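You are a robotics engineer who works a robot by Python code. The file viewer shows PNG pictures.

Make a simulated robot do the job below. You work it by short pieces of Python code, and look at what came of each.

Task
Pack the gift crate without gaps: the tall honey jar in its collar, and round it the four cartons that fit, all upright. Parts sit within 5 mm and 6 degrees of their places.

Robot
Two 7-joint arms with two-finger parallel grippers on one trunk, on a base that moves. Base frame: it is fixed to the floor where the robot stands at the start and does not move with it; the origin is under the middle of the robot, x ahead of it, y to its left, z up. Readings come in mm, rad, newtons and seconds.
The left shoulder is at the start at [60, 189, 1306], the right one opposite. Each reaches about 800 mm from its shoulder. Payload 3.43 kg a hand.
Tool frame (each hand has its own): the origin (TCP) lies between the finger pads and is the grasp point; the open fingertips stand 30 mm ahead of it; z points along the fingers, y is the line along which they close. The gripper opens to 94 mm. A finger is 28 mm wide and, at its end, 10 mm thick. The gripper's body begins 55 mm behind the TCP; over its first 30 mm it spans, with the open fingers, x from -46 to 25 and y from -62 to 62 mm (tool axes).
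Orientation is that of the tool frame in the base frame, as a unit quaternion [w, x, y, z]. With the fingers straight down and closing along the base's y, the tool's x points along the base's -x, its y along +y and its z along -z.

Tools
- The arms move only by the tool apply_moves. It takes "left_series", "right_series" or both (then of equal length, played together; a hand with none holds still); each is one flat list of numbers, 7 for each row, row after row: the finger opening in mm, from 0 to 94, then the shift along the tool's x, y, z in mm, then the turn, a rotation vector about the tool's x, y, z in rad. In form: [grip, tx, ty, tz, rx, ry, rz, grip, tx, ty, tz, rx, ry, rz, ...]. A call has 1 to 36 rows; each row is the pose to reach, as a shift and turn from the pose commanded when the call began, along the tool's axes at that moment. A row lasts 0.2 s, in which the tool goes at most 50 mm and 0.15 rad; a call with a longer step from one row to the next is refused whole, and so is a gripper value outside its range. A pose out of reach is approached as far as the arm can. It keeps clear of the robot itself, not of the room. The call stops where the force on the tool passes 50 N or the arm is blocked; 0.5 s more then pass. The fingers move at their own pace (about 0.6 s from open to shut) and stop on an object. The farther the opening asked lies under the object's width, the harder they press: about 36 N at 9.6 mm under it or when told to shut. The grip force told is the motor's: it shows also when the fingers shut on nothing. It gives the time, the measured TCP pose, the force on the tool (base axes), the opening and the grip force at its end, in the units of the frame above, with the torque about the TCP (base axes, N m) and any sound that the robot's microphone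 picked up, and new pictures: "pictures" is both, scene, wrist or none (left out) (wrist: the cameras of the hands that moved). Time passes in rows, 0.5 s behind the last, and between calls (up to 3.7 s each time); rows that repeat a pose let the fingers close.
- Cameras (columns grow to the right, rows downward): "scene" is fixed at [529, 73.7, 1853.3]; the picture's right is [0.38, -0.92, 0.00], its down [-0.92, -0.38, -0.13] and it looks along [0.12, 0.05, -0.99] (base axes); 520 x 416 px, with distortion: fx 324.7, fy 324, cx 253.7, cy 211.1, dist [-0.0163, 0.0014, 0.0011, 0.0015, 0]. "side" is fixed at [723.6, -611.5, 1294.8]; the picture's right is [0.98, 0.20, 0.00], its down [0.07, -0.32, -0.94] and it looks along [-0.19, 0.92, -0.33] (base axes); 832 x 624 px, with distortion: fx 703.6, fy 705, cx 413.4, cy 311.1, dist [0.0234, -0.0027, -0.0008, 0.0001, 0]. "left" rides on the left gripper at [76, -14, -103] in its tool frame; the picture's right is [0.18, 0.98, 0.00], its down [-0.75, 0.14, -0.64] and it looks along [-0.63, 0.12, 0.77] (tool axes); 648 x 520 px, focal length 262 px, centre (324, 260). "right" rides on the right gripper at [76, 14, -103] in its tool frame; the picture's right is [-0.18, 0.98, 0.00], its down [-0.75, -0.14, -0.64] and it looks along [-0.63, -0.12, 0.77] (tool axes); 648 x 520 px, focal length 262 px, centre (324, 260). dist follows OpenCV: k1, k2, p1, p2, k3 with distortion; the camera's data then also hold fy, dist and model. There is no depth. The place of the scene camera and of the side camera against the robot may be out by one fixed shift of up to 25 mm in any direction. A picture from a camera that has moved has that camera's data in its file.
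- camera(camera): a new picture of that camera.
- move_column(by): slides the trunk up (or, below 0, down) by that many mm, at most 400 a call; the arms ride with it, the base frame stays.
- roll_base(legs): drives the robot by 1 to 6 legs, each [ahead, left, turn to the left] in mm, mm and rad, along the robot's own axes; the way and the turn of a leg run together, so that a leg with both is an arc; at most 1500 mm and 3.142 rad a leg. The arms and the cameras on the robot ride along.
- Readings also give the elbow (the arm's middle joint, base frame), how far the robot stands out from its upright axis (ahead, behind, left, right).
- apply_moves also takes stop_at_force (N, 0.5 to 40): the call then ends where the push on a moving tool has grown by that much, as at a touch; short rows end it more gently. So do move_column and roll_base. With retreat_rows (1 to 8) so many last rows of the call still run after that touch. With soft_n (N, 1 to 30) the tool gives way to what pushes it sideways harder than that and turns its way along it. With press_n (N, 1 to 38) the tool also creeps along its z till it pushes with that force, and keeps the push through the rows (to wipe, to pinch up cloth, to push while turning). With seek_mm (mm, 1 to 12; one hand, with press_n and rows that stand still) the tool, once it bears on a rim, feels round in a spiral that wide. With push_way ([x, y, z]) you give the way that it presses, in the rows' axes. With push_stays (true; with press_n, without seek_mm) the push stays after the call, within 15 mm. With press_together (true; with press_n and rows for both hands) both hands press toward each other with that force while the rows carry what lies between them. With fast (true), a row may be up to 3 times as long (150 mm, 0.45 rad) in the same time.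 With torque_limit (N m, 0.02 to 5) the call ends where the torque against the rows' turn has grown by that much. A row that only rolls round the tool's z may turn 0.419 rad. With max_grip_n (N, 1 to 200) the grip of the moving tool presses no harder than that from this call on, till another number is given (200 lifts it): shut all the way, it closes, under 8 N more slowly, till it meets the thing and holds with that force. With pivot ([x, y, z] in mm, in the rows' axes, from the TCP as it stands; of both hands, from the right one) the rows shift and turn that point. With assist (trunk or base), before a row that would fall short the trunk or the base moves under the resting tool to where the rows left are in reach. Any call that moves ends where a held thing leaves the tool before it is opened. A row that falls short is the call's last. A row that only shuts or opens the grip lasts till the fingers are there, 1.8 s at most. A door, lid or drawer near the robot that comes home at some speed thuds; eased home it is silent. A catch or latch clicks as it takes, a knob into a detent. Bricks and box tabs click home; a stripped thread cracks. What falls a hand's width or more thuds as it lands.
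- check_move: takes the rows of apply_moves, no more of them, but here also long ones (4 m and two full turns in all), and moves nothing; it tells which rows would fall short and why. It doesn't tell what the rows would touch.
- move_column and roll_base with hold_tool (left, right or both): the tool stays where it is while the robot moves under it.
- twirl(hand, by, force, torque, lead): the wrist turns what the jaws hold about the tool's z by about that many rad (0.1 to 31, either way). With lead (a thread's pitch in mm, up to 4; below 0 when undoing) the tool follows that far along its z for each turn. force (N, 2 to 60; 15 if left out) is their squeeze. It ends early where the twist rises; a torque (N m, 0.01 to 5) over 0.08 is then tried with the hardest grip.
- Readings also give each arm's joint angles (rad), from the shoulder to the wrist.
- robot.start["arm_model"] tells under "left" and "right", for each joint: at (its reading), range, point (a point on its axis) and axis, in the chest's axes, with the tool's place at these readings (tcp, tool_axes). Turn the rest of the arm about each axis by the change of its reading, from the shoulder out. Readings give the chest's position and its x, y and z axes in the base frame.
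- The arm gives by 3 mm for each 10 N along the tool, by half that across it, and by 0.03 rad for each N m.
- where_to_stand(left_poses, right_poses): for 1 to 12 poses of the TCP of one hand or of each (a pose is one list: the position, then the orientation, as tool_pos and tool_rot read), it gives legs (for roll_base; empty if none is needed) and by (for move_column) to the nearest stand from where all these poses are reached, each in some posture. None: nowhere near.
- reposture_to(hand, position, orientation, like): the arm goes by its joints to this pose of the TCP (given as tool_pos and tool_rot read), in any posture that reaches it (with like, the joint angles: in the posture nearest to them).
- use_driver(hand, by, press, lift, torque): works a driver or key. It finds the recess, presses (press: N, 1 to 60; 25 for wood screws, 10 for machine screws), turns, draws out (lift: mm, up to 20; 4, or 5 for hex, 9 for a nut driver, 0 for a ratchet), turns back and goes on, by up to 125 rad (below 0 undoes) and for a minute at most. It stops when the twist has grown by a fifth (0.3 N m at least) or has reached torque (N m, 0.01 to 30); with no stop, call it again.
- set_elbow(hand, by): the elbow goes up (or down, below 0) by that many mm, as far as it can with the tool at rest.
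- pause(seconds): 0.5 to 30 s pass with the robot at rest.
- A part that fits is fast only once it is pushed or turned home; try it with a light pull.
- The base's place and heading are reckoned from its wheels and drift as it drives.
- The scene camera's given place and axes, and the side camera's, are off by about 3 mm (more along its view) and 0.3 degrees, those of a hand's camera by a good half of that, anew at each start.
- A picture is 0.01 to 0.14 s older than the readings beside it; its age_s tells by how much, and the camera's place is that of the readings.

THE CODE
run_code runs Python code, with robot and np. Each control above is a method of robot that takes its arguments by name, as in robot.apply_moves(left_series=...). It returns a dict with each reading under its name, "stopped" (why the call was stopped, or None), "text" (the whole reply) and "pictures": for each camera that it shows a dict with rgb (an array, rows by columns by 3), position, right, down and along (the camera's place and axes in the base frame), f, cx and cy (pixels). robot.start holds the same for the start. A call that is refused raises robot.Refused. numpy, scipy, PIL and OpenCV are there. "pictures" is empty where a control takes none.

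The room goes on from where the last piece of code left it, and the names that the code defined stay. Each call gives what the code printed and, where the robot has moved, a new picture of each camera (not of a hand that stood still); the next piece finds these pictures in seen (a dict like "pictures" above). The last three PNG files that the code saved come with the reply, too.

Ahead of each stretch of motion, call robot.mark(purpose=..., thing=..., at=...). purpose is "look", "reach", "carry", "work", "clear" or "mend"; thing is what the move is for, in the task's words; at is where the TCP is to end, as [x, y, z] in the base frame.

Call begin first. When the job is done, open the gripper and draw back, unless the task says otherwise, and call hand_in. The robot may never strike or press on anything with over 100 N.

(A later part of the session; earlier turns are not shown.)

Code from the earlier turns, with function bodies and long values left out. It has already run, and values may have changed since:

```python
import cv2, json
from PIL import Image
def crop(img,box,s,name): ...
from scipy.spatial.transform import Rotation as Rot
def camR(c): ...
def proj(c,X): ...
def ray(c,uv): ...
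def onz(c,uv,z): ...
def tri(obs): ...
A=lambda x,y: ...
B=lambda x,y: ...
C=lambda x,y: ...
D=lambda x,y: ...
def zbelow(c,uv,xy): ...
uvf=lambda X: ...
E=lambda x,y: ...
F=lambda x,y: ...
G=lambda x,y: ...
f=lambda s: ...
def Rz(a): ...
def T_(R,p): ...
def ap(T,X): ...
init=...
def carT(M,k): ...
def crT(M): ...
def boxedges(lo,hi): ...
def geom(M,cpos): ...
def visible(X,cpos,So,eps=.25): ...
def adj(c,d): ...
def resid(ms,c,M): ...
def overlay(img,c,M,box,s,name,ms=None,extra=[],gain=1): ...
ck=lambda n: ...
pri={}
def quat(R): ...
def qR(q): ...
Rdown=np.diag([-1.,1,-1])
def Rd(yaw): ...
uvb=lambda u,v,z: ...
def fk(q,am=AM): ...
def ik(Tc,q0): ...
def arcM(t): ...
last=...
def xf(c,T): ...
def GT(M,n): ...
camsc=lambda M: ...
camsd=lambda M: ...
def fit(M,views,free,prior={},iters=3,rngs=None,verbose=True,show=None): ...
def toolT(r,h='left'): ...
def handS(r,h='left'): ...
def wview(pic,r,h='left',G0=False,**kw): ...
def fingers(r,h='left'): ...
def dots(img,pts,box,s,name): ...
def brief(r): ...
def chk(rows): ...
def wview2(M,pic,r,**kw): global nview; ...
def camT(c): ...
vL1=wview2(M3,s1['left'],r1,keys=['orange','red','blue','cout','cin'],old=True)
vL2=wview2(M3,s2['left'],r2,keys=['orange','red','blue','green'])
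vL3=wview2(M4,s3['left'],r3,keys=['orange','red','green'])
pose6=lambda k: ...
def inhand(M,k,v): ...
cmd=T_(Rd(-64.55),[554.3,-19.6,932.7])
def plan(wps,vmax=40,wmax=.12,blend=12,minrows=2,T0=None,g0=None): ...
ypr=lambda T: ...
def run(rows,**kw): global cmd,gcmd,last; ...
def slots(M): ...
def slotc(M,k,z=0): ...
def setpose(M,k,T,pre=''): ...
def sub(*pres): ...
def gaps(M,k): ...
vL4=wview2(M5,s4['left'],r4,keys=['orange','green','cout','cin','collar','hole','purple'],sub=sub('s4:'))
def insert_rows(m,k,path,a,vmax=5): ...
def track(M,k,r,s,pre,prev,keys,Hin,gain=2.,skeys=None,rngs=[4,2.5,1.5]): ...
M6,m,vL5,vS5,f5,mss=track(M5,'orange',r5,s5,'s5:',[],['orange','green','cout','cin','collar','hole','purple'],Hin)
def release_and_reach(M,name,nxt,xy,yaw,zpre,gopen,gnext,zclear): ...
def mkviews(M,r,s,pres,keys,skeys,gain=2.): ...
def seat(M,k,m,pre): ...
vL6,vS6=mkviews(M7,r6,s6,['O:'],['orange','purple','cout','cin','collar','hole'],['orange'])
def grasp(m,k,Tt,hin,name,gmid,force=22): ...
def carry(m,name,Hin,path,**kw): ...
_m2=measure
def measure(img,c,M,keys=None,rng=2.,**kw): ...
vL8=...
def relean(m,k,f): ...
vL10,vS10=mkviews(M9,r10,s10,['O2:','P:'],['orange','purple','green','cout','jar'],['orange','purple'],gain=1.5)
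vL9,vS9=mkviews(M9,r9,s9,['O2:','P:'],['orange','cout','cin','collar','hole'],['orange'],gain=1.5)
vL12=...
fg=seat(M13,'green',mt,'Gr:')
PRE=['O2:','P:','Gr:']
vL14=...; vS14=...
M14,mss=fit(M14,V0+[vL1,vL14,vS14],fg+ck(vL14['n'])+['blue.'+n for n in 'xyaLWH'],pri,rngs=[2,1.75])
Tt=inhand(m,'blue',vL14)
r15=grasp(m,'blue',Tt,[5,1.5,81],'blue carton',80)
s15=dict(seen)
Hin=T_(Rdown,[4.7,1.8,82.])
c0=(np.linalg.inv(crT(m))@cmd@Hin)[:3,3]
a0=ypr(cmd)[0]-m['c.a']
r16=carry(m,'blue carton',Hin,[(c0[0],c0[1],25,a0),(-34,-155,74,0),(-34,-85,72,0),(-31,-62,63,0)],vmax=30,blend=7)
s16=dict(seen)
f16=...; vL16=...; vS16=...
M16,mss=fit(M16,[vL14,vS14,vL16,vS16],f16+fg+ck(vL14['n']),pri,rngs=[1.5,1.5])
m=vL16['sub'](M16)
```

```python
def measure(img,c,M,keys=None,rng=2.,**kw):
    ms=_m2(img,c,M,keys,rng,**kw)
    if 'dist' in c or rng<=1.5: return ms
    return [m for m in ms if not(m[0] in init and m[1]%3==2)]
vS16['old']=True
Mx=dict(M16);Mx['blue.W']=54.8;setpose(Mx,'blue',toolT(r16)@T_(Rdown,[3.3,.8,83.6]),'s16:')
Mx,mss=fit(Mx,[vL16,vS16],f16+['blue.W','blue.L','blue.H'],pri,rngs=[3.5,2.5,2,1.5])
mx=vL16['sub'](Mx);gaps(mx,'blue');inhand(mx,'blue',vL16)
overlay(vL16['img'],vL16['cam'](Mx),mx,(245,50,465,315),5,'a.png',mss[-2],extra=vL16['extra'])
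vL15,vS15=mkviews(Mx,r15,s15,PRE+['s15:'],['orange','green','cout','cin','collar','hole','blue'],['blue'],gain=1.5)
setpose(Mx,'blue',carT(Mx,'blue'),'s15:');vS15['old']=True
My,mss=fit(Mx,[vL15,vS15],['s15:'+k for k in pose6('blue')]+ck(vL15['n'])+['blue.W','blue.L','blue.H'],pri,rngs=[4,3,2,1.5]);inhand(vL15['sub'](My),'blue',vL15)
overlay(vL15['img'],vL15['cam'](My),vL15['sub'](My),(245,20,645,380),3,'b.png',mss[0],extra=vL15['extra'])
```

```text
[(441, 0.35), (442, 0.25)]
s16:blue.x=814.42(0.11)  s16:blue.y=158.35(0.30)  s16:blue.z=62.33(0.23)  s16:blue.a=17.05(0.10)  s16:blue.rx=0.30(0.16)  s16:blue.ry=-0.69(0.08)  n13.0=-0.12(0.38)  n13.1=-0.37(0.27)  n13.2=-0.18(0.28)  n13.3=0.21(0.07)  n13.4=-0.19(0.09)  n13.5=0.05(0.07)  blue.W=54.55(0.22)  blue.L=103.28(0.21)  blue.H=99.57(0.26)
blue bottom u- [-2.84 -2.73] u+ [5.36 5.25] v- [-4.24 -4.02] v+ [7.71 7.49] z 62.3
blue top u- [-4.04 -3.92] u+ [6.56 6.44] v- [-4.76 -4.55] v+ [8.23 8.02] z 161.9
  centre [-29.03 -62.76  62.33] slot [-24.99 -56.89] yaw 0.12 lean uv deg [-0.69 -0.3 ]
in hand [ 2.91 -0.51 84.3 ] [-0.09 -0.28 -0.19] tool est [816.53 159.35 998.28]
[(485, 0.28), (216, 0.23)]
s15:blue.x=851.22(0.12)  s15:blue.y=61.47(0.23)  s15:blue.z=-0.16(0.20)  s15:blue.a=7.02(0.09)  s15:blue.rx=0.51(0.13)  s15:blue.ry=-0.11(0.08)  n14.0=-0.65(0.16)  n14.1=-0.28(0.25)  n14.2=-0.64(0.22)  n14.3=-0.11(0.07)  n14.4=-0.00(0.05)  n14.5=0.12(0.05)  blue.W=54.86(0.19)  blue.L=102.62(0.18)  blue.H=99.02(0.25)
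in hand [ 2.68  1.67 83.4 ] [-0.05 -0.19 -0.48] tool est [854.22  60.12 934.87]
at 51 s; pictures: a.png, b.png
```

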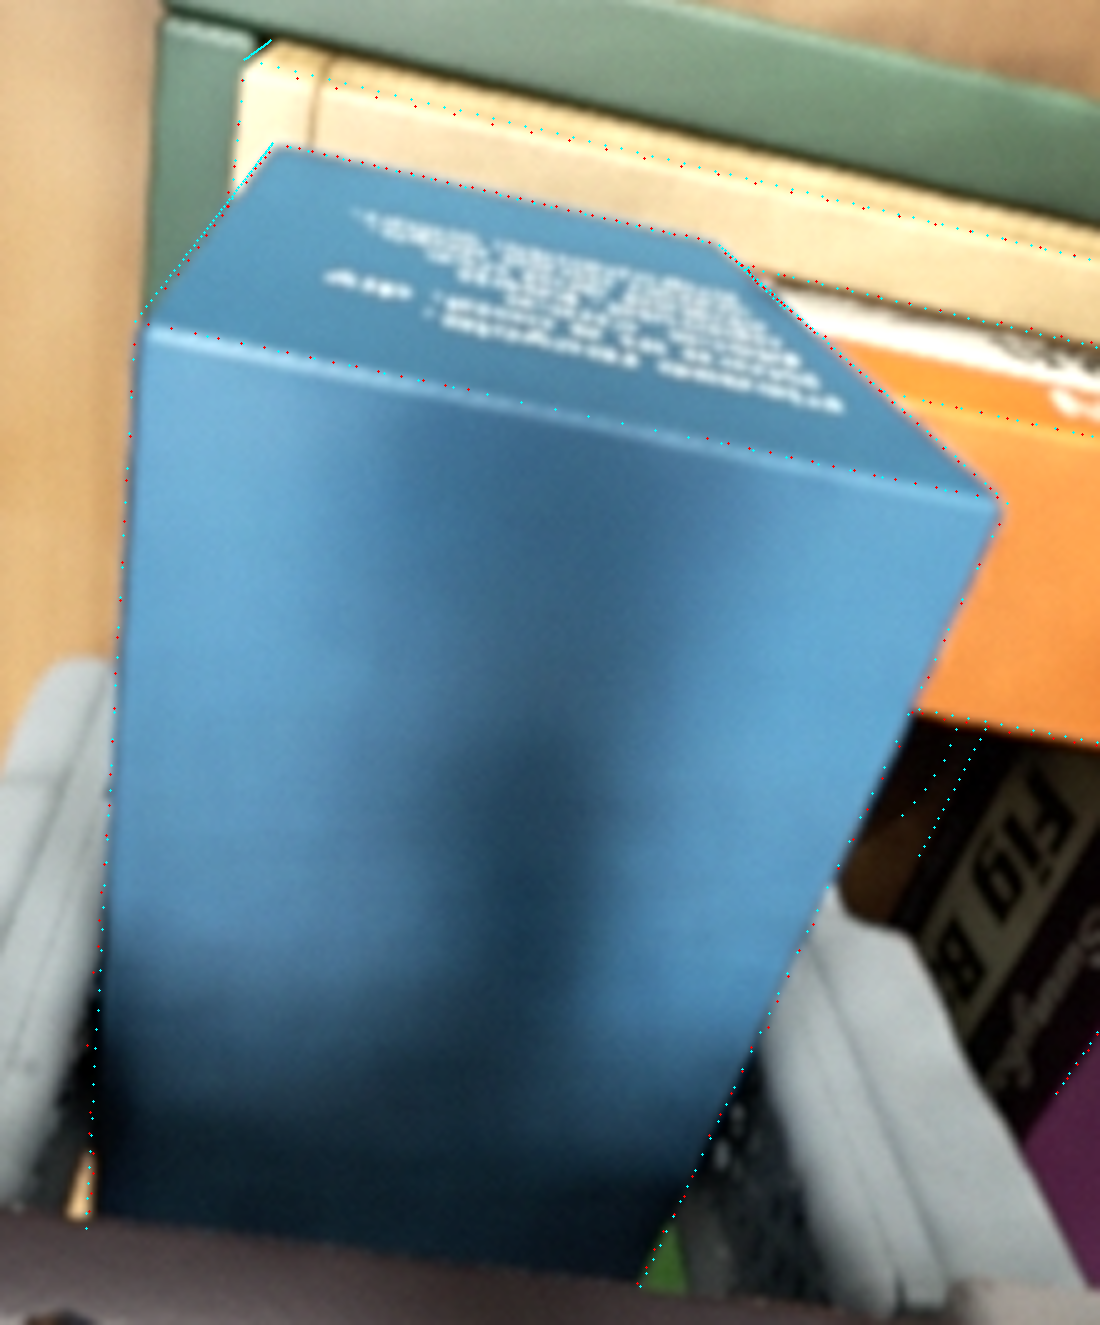

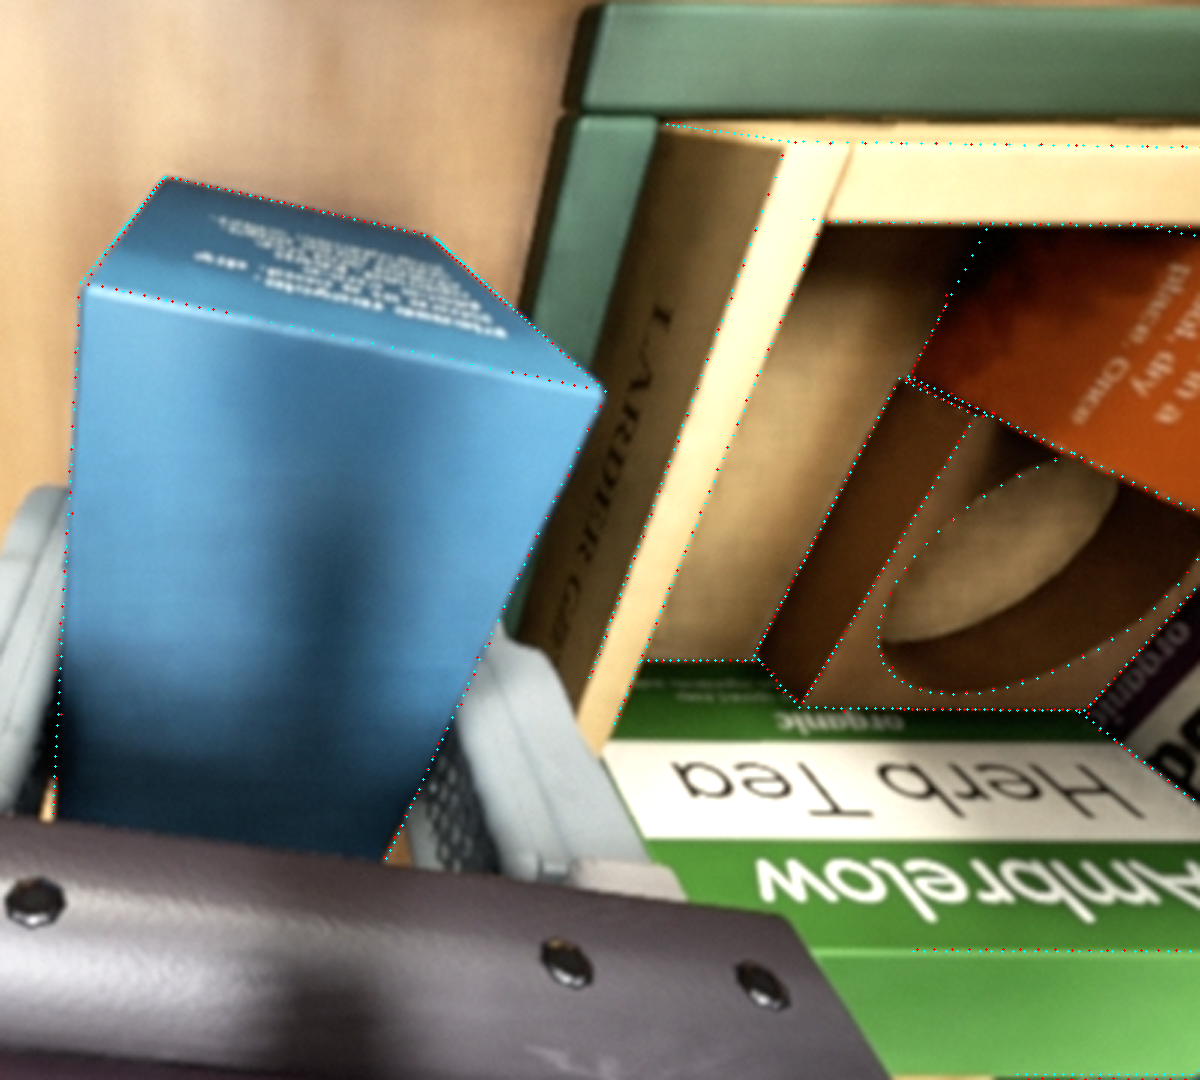

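```python
mx['blue.ry']*=.8
rows,pe=insert_rows(mx,'blue',[(-24.1,-56.0,57.5),(-24.2,-56.1,47),(-24.6,-57.0,38),(-24.7,-57.0,5.)],0)
robot.mark(purpose='carry',thing='blue carton',at=[float(x) for x in pe])
r17=run(rows,stop_at_force=6)
```

```text
t 54.6 stop None pos [820.4, 165.3, 941.6] ypr [16.91  0.15 -0.21] F [-0.6, -0.7, 3.1] M [-0.02, -0.04, -0.01] open 59.9 21.2 
 q [1.253, 0.998, 0.426, 1.293, 0.007, 0.426, 0.131] chest [191.9, 65.3, 1304.3] []
 cmd [820.45 165.55 939.28] [16.81  0.55 -0.3 ]
at 55 s; pictures: scene, left, side
```

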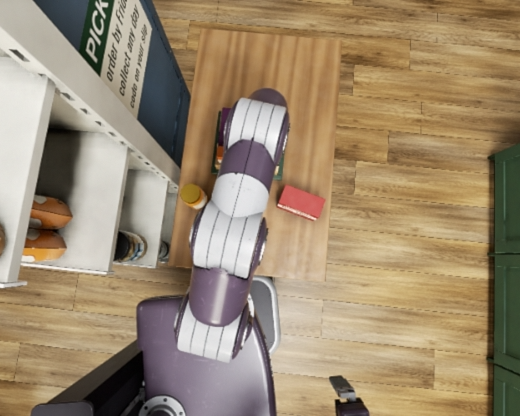

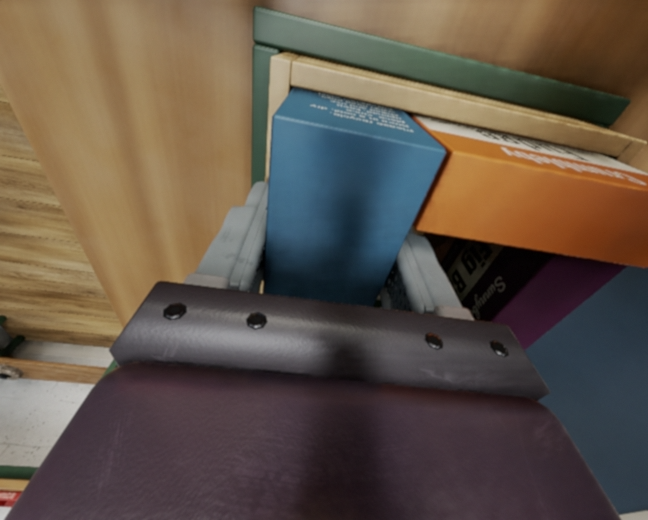

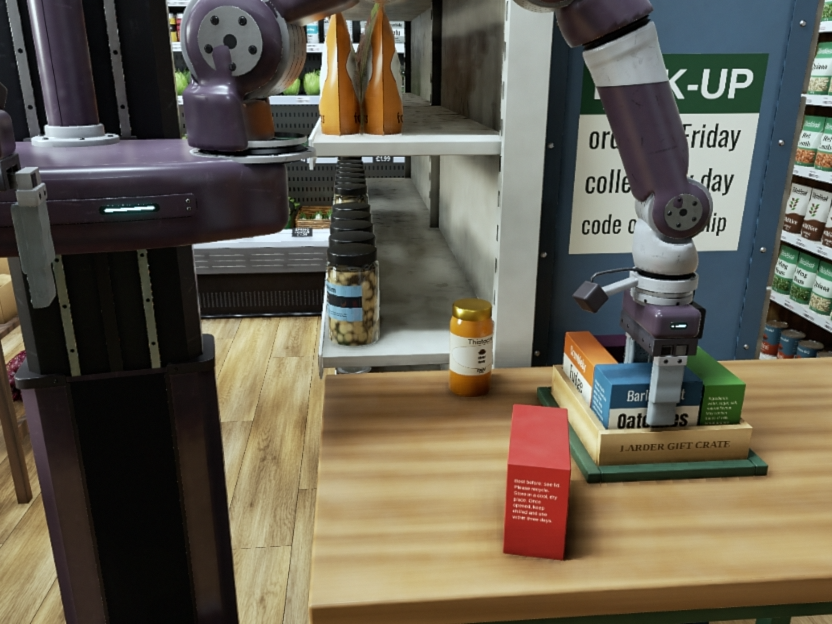

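```python
s17=dict(seen);Hb=np.linalg.inv(toolT(r16))@carT(mx,'blue')
M17=dict(Mx);M17['blue.W']=54.8;M17['blue.L']=103.;M17['blue.H']=98.5
mt=dict(mx);setpose(mt,'blue',toolT(r17)@Hb);gaps(mt,'blue');fb=seat(M17,'blue',mt,'B:');PRE=PRE+['B:']
xy=np.array([M17['j.x'],M17['j.y']-1.5])-(Rd(17)@[0,1.5,0])[:2]
r18=release_and_reach(M17,'blue carton','honey jar',xy,17,1026,76,82,1016)
print(last['left_elbow'])
pts=[]
for z in (0,90,95,100,105,110,115,120,125):
    for s in(-1,1): pts.append(proj(camsd(M17),[M17['j.x']+s*33,M17['j.y']+s*4,M17['tz']+z])[0])
dots(s17['side']['rgb'],pts,(435,290,510,405),10,'a.png')
```

```text
blue bottom u- [1.9  2.12] u+ [0.61 0.39] v- [0.25 0.67] v+ [3.22 2.8 ] z 5.8
blue top u- [1.59 1.81] u+ [0.92 0.7 ] v- [0.03 0.45] v+ [3.44 3.02] z 105.4
  centre [-24.24 -58.16   5.85] slot [-24.99 -56.89] yaw 0.23 lean uv deg [-0.18 -0.13]
t 56.7 stop None pos [818.4, 164.6, 1017.1] ypr [16.91  0.34  0.05] F [0.0, -0.7, 0.0] M [0.02, 0.01, -0.03] open 75.7 0.1 
 q [1.25, 0.791, 0.412, 1.421, 0.003, 0.522, 0.138] chest [192.4, 65.5, 1304.1] []
 cmd [ 820.45  165.55 1016.  ] [16.81  0.55 -0.3 ]
9 every row is in reach
t 59.1 stop None pos [598.4, 306.0, 1027.7] ypr [16.8   0.02 -0.11] F [0.7, 0.3, -0.8] M [0.0, 0.0, 0.01] open 80.5 0.2 
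 q [1.871, 0.421, 0.653, 1.915, 0.007, 0.152, -0.489] chest [191.6, 66.1, 1305.2] []
 cmd [ 599.72  305.63 1026.  ] [17.  0.  0.]
[543.7, 251.8, 1493.9]
at 59 s; pictures: scene, left, side, a.png
```

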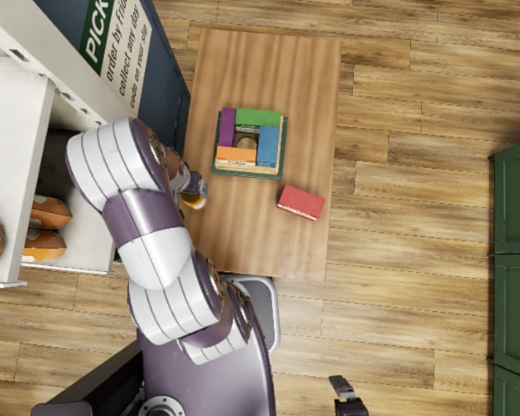

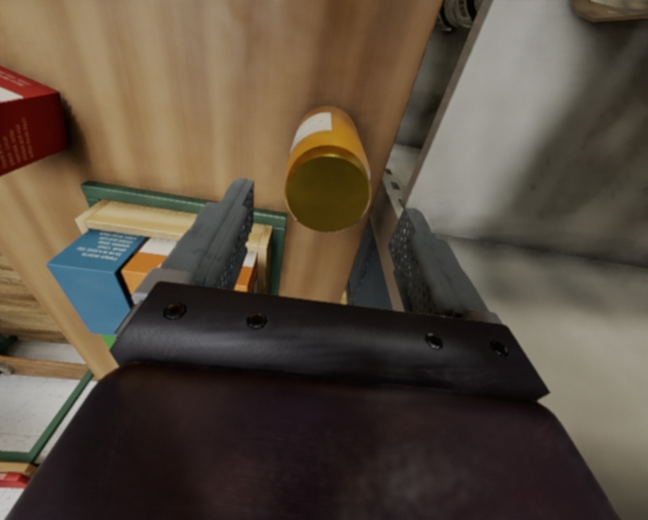

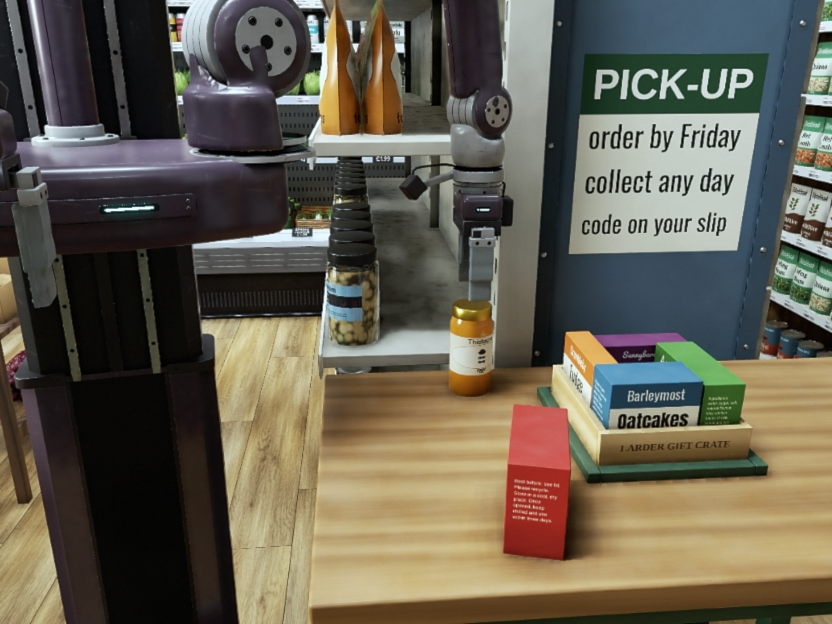

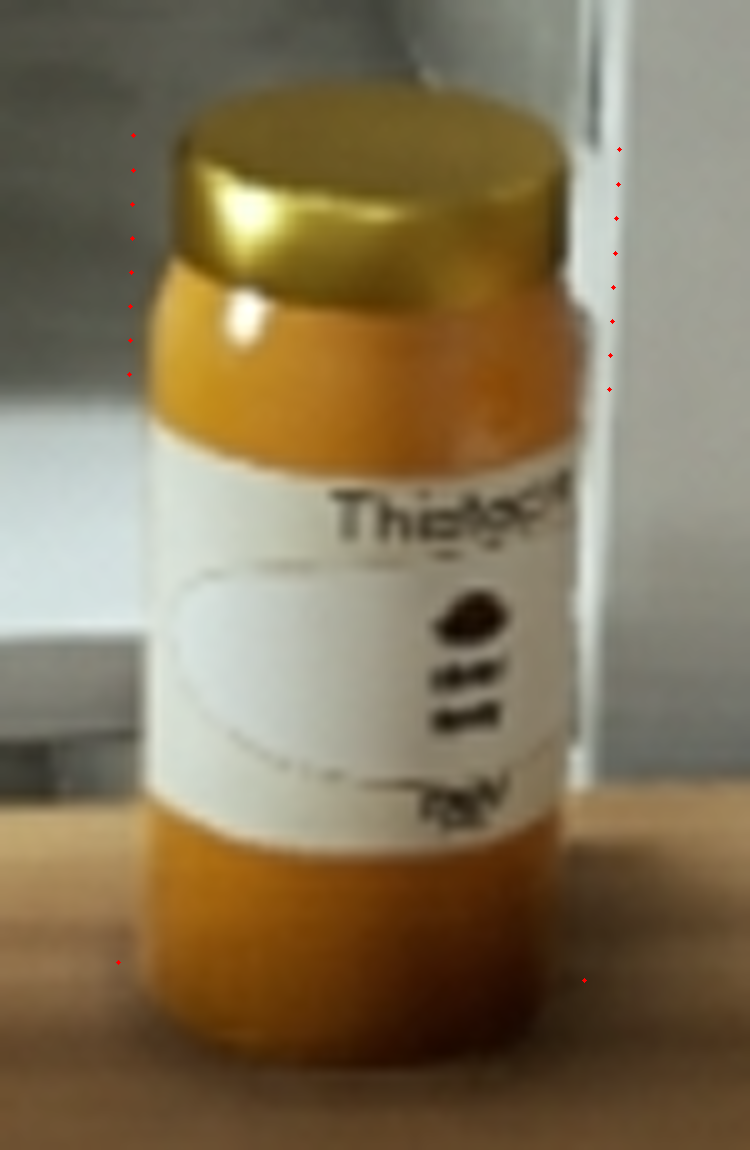

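```python
s18=dict(seen)
vL18,vS18=mkviews(M17,r18,s18,PRE,['red','cout','blue','lid','jar'],['orange','purple','green','blue','jar'],gain=1.5)
vS17=dict(img=s17['side']['rgb']*1.5,cam=camsd,keys=['jar','lid'],sub=sub(*PRE),old=True)
M17['j.y']-=1.5
M18,mss=fit(M17,[vL18,vS18,vS17],fb+ck(vL18['n'])+['j.x','j.y','j.H','j.r','j.rl'],pri,rngs=[4,3,2,1.5])
m=vL18['sub'](M18);gaps(m,'blue')
overlay(vL18['img'],vL18['cam'](M18),m,(0,60,460,350),3,'a.png',mss[0],extra=vL18['extra'])
# steady hand-eye transform: mean over all views
Ts=[np.linalg.inv(toolT(v['r']))@camT(adj(v['pic'],[M18[a] for a in ck('lw')])) for v in(vL1,vL2,vL3,vL4,vL5,vL6,vL8,vL9,vL10,vL12,vL14,vL15,vL16,vL18)]
HE=T_(Rot.from_matrix([T[:3,:3] for T in Ts]).mean().as_matrix(),np.mean([T[:3,3] for T in Ts],0));print(HE[:3,3])
test=lambda v,M:camT(v['cam'](M))@np.linalg.inv(HE)
for v,k in((vL4,'orange'),(vL8,'purple'),(vL12,'green'),(vL16,'blue')): print(k,ap(np.linalg.inv(test(v,M18))@carT(v['sub'](M18),k),[0,0,85]))
Tt=test(vL18,M18);print(Tt[:3,3],ypr(Tt),'jar top in tool',ap(np.linalg.inv(Tt),[m['j.x'],m['j.y'],m['tz']+m['j.H']]))
dots(s18['side']['rgb'],proj(camsd(M18),ap(Tt,[[x,s*(40.2+t)+1.,30] for s in(1,-1) for t in(0,10) for x in(-14,14)])),(440,230,520,340),10,'b.png')
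```

```text
[(266, 0.31), (400, 0.28), (71, 0.23)]
B:blue.x=816.87(0.14)  B:blue.y=164.79(0.23)  B:blue.z=7.60(0.14)  B:blue.a=17.20(0.23)  n15.0=-1.07(0.47)  n15.1=1.36(0.39)  n15.2=-0.38(0.43)  n15.3=-0.06(0.09)  n15.4=0.04(0.09)  n15.5=0.08(0.05)  j.x=599.61(0.15)  j.y=305.78(0.30)  j.H=126.09(0.31)  j.r=29.91(0.13)  j.rl=25.70(0.14)
blue bottom u- [1.44 1.7 ] u+ [1.35 1.09] v- [0.96 1.44] v+ [2.27 1.79] z 7.6
blue top u- [1.44 1.7 ] u+ [1.35 1.09] v- [0.96 1.44] v+ [2.27 1.79] z 106.1
  centre [-24.81 -57.31   7.6 ] slot [-24.99 -56.89] yaw 0.27 lean uv deg [0. 0.]
[  74.36  -14.84 -102.3 ]
orange [-1.65  0.27 -2.07]
purple [-0.16  0.42 -6.61]
green [-0.96  0.53 -2.15]
blue [ 3.7   0.33 -2.42]
[ 600.36  305.31 1026.6 ] [16.8   0.12 -0.11] jar top in tool [ 0.48  0.76 48.87]
at 59 s; pictures: a.png, b.png
```

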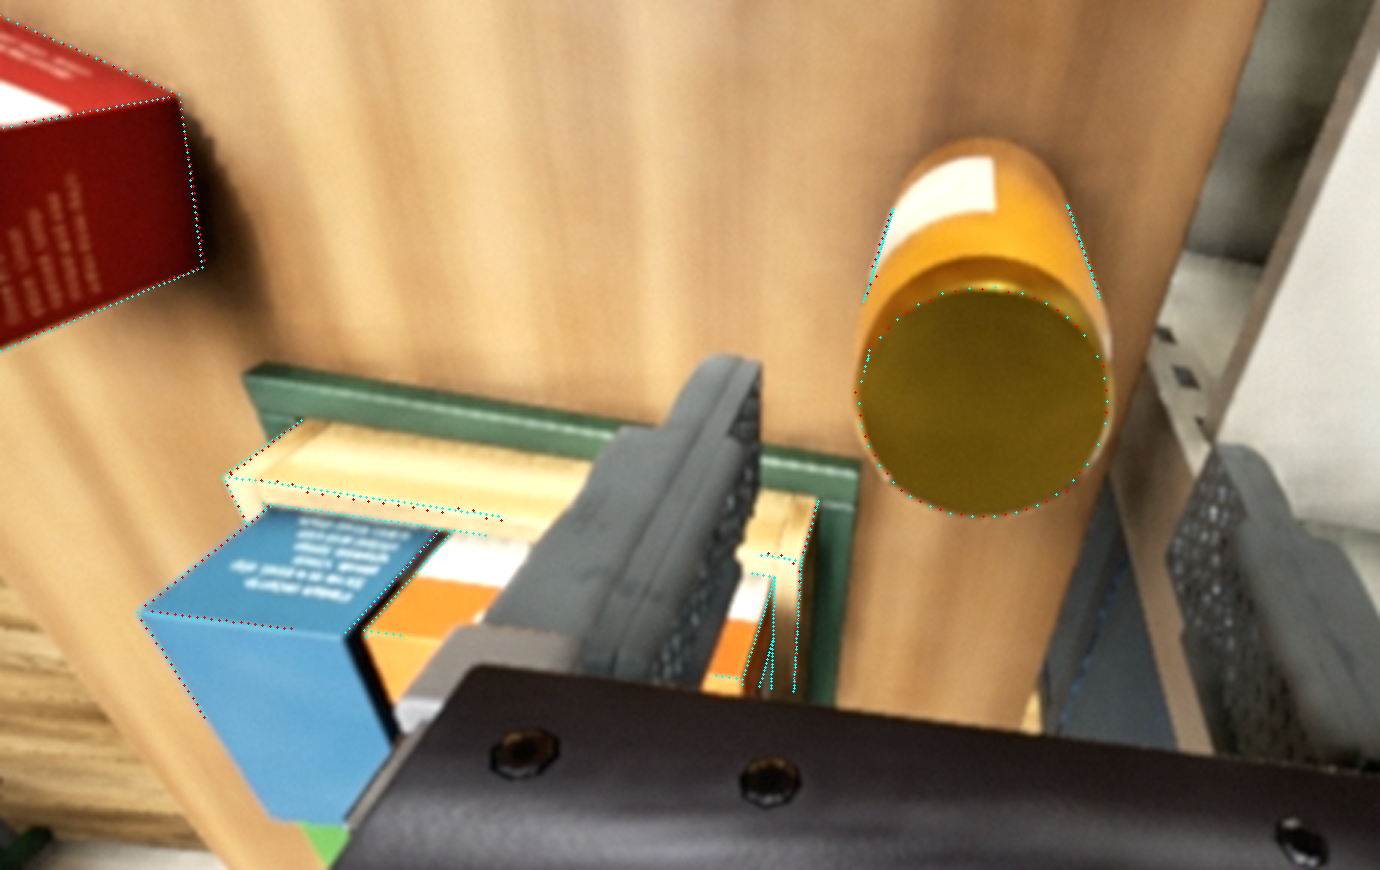

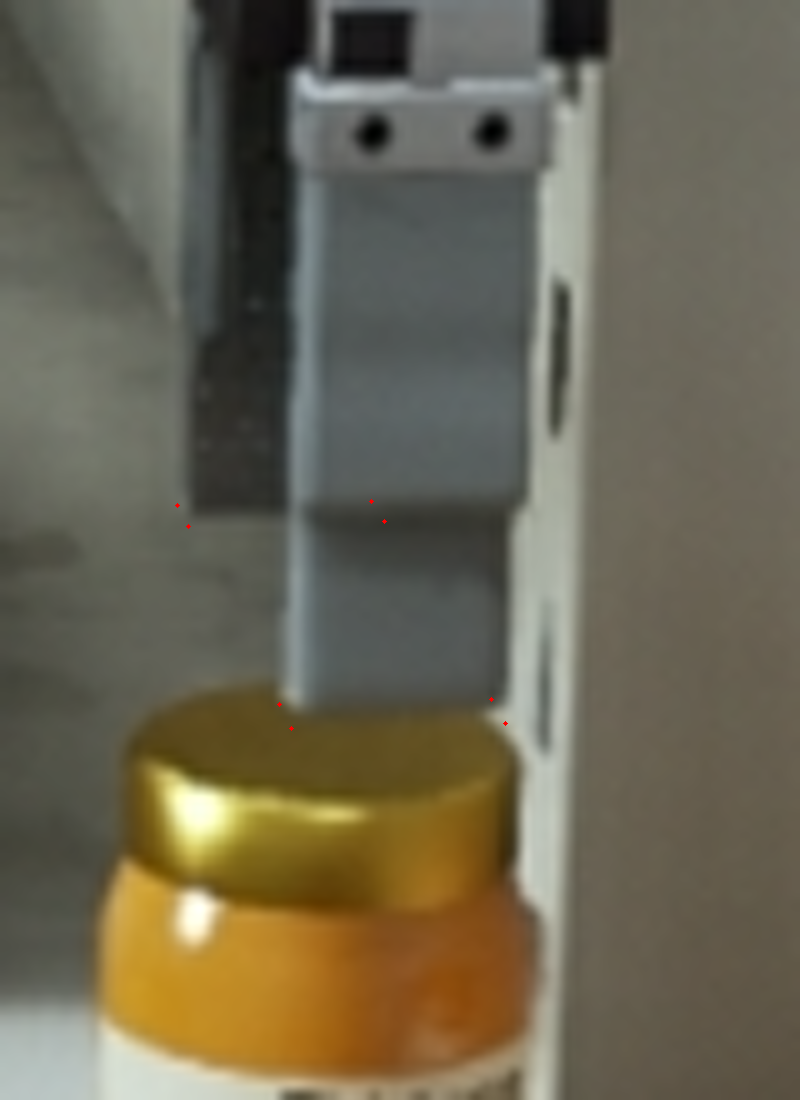

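```python
pg=ap(cmd,[1.0,.4,36.5])
robot.mark(purpose='reach',thing='honey jar',at=[float(x) for x in pg])
rows=plan([(pg,cmd[:3,:3],76)],vmax=16);rows=np.r_[rows,[np.r_[0,rows[-1,1:]]]]
r19=run(rows,max_grip_n=36)
s19=dict(seen)
```

```text
t 61.2 stop None pos [597.0, 307.4, 990.7] ypr [16.79 -0.24  0.08] F [-1.3, 0.1, 5.2] M [0.18, 0.23, 0.04] open 54.3 35.9 
 q [1.876, 0.529, 0.695, 1.847, 0.017, 0.068, -0.504] chest [191.2, 66.0, 1305.2] []
 cmd [598.65 305.72 989.5 ] [17.  0.  0.]
at 61 s; pictures: scene, left, side
```

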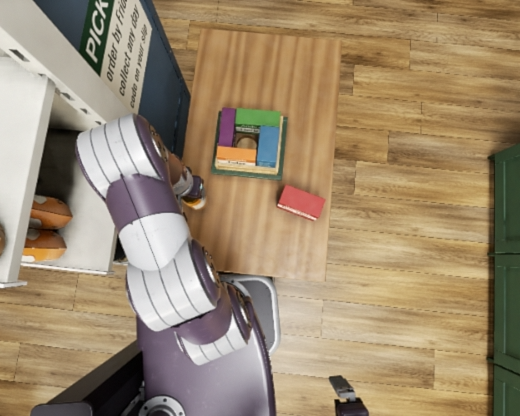

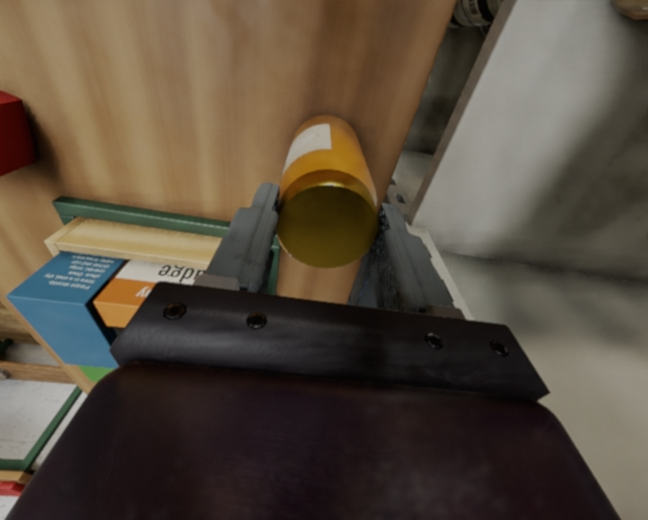

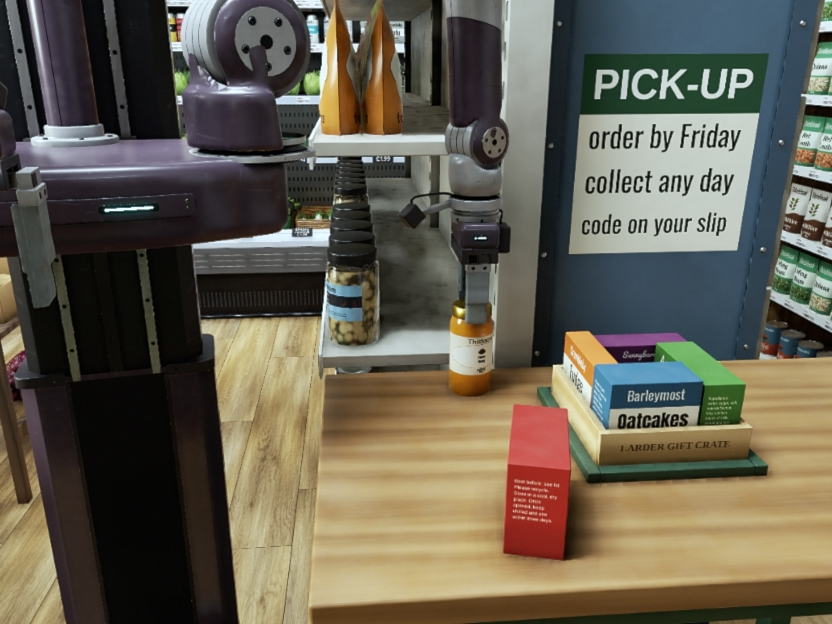

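```python
Hin=T_(Rdown,[0,.4,138.5]);c0=(np.linalg.inv(crT(m))@cmd@Hin)[:3,3];a0=ypr(cmd)[0]-m['c.a'];print(c0)
ku,kv=m['k.u'],m['k.v']
r20=carry(m,'honey jar',Hin,[(c0[0],c0[1],35,a0),(-150,100,132,0),(ku-15,kv+10,134,0),(ku,kv,126,0),(ku,kv,113,0)],vmax=30,blend=8)
s20=dict(seen)
```

```text
[-192.55  141.46   -0.64]
[-193.  141.   11.] [-191.  140.   34.] [-182.  131.   59.] [-171.  120.   84.] [-160.  110.  109.] [-147.   98.  130.] [-123.   83.  132.] [-99.  67. 133.] [-74.  51. 133.] [-50.  35. 134.] [-25.  19. 133.] [-10.   9. 123.] [ -8.   8. 113.] 13 every row is in reach
t 64.3 stop None pos [813.2, 231.7, 1104.5] ypr [16.79 -0.24  0.08] F [0.2, -0.6, -5.6] M [0.01, 0.0, -0.01] open 54.3 35.9 
 q [1.4, 0.625, 0.344, 1.473, 0.0, 0.696, -0.01] chest [193.5, 65.8, 1304.9] []
 cmd [ 813.93  231.77 1103.14] [16.93  0.    0.  ]
at 64 s; pictures: scene, left, side
```

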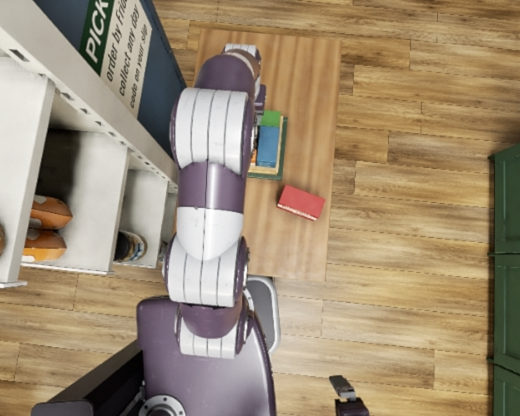

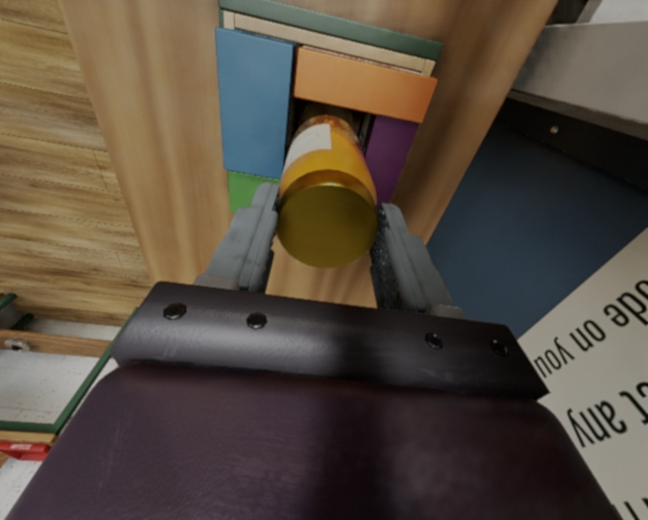

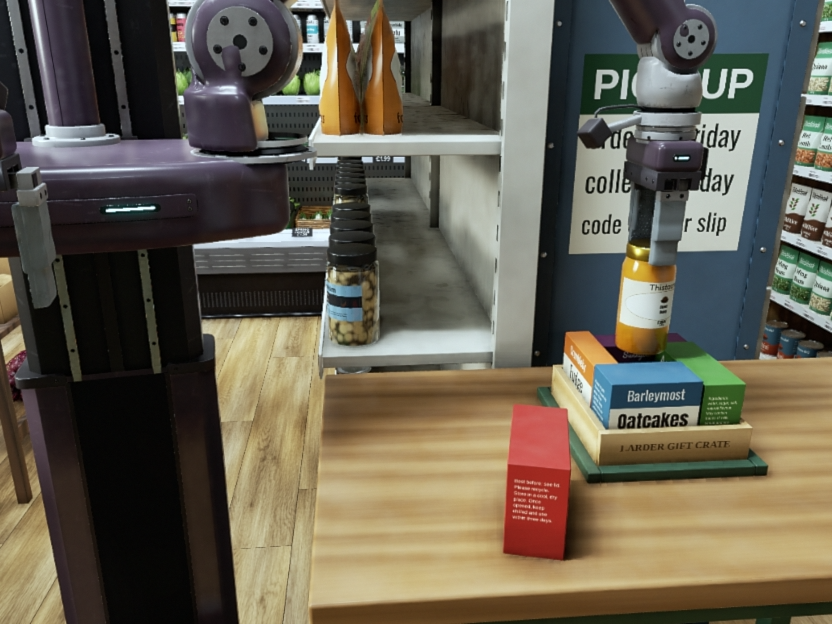

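```python
_geom=geom
def geom(M,cpos):
    Ed,So=_geom(M,cpos);jz=M['tz']+M['j.z'];sh=Rz(np.radians(M['c.a']))@np.radians([M.get('j.lu',0),M.get('j.lv',0),0])
    for k in('jar','lid'): Ed[k]=Ed[k]+(Ed[k][...,2:]-jz)*sh
    So=So[:-3]+[(T,np.array([-15.,-15,0]),np.array([15,15,hi[2]])) for T,lo,hi in So[-3:]]
    return Ed,So
M20=dict(M18);pj=(toolT(r20)@Hin)[:3,3]
M20.update({'J:j.x':pj[0],'J:j.y':pj[1],'J:j.z':pj[2]-M20['tz'],'J:j.lu':0.,'J:j.lv':0.});pri['J:j.lu']=(0,.6);pri['J:j.lv']=(0,.4)
vL20,vS20=mkviews(M20,r20,s20,PRE+['J:'],['orange','purple','green','blue','cout','cin','lid','jar'],['jar'],gain=1.5)
fj=['J:j.'+n for n in('x','y','z','lu','lv')]
M20,mss=fit(M20,[vL20,vS20],fj+ck(vL20['n']),pri,rngs=[4,3,2,1.75])
m=vL20['sub'](M20);jb=ap(np.linalg.inv(crT(m)),[m['j.x'],m['j.y'],m['tz']+m['j.z']]);print('jar bottom',jb,'hole',ku,kv,m['k.r'])
Tt=test(vL20,M20);print('tool in crate',ap(np.linalg.inv(crT(m)),Tt[:3,3]),ypr(Tt),ap(np.linalg.inv(crT(m))@Tt,[0,.4,138.5]))
overlay(vL20['img'],vL20['cam'](M20),m,(200,0,460,280),5,'a.png',mss[0],extra=vL20['extra'])
overlay(vS20['img'],camsd(M20),m,(580,220,720,385),7,'b.png',mss[1],extra=vS20['extra'],gain=.8)
Image.fromarray(np.hstack([cv2.resize(np.clip(s['left']['rgb'][100:280,260:400]*1.5,0,255).astype(np.uint8),None,fx=4,fy=4,interpolation=cv2.INTER_CUBIC) for s in(s19,s20)])).save('c.png')
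```

```text
[(373, 0.38)]
J:j.x=-329883.66(0.00)  J:j.y=-1064416.64(0.00)  J:j.z=-419077102.80(0.00)  J:j.lu=0.00(0.60)  J:j.lv=-0.00(0.40)  n16.0=-0.65(0.41)  n16.1=-0.00(0.43)  n16.2=-2.39(0.49)  n16.3=-0.31(0.07)  n16.4=-0.03(0.09)  n16.5=0.10(0.08)
jar bottom [-6.26e+05 -9.22e+05 -4.19e+08] hole -8.124085192970892 8.02342386911637 31.288140952687467
tool in crate [-193.92  142.3   140.19] [16.97  0.24 -0.07] [-194.5   142.53    1.69]
at 64 s; pictures: a.png, b.png, c.png
```

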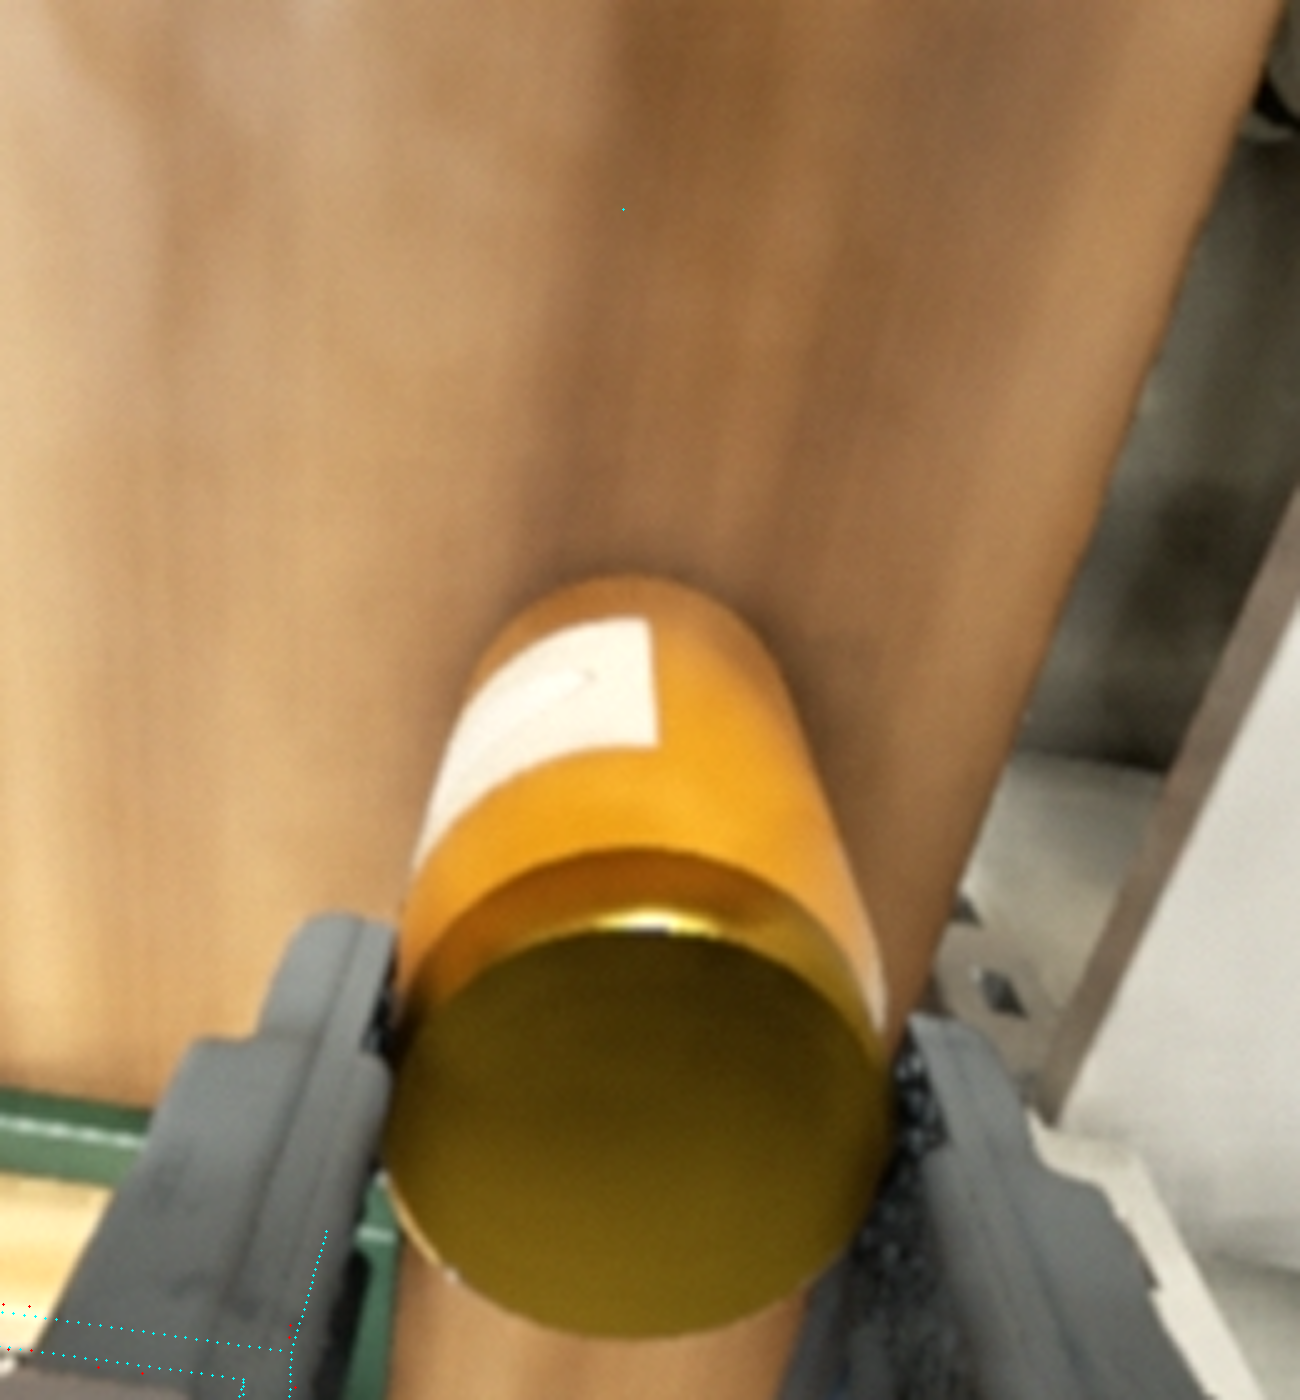

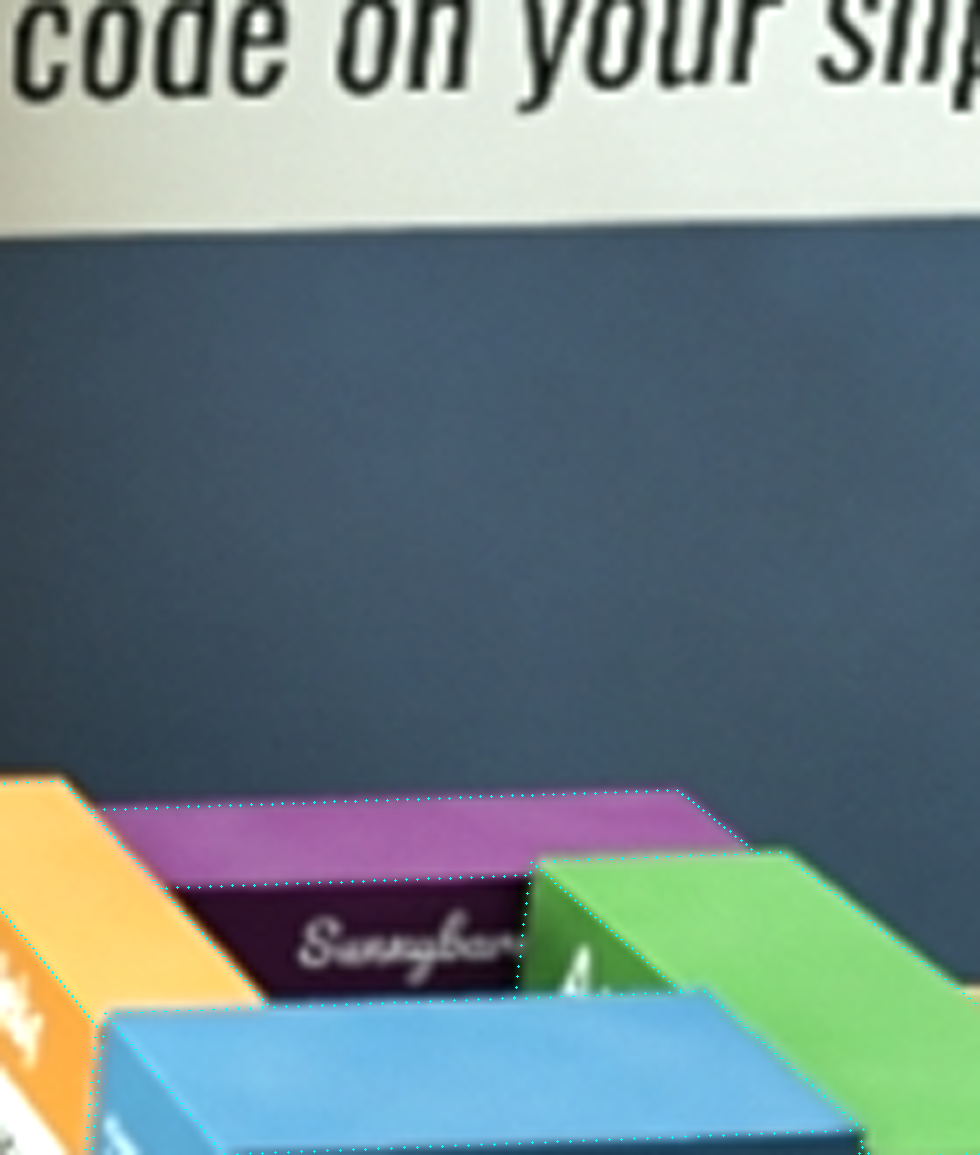

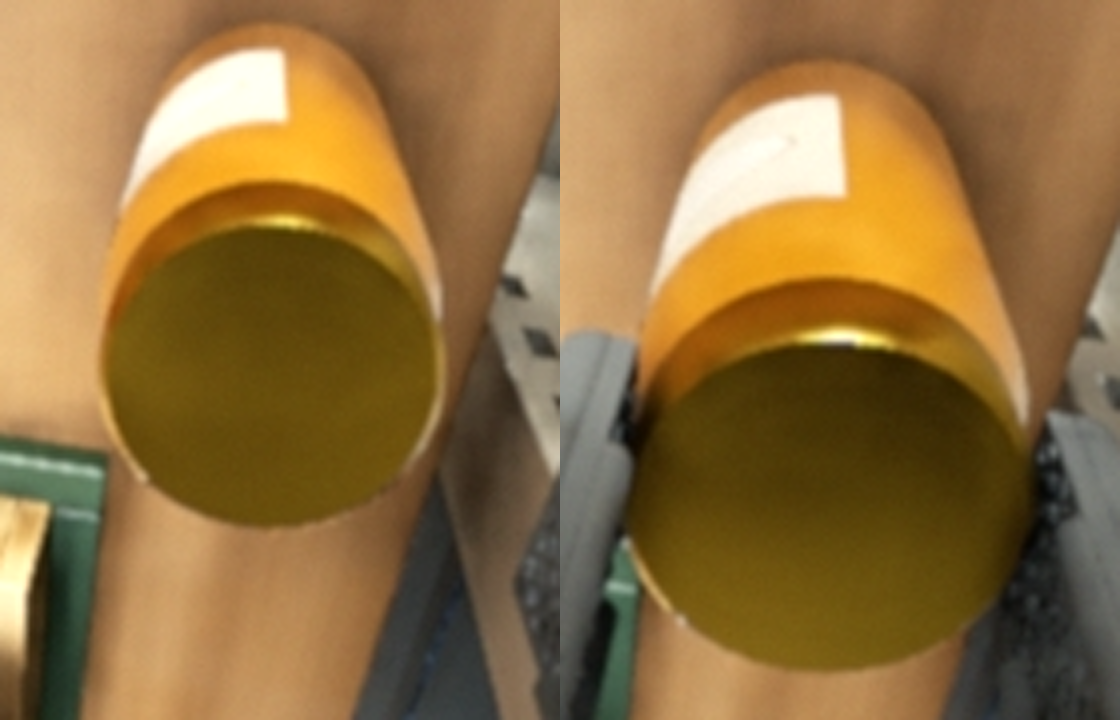

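```python
s19=s20
s20={n:robot.camera(camera=n)['pictures'][n] for n in('left','side')}
M20=dict(M18)
M20.update({'J:j.x':pj[0],'J:j.y':pj[1],'J:j.z':pj[2]-M20['tz'],'J:j.lu':0.,'J:j.lv':0.})
vL20,vS20=mkviews(M20,r20,s20,PRE+['J:'],['orange','purple','green','blue','cout','cin','lid','jar'],['jar'],gain=1.5)
M20,mss=fit(M20,[vL20,vS20],fj+ck(vL20['n']),pri,rngs=[4,3,2,1.75])
m=vL20['sub'](M20);jb=ap(np.linalg.inv(crT(m)),[m['j.x'],m['j.y'],m['tz']+m['j.z']]);print('jar bottom',jb,'hole',ku,kv,m['k.r'])
Tt=test(vL20,M20);print('tool in crate',ap(np.linalg.inv(crT(m)),Tt[:3,3]),ypr(Tt),ap(np.linalg.inv(crT(m))@Tt,[0,.4,138.5]))
overlay(vL20['img'],vL20['cam'](M20),m,(200,0,460,280),5,'a.png',mss[0],extra=vL20['extra'])
overlay(vS20['img'],camsd(M20),m,(580,220,720,385),7,'b.png',mss[1],extra=vS20['extra'],gain=.8)
Image.fromarray(np.hstack([cv2.resize(np.clip(s['left']['rgb'][100:280,260:400]*1.5,0,255).astype(np.uint8),None,fx=4,fy=4,interpolation=cv2.INTER_CUBIC) for s in(s19,s20)])).save('c.png')
```

```text
[(435, 0.37), (56, 0.25)]
J:j.x=814.02(0.25)  J:j.y=230.73(0.29)  J:j.z=112.84(0.52)  J:j.lu=-0.15(0.23)  J:j.lv=0.45(0.18)  n17.0=0.01(0.49)  n17.1=-0.48(0.33)  n17.2=1.15(0.28)  n17.3=0.11(0.07)  n17.4=-0.17(0.08)  n17.5=-0.07(0.07)
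jar bottom [ -8.34   6.6  112.84] hole -8.124085192970892 8.02342386911637 31.288140952687467
tool in crate [ -9.     7.35 250.98] [16.88 -0.1   0.17] [ -8.76   8.15 112.48]
at 64 s; pictures: a.png, b.png, c.png
```

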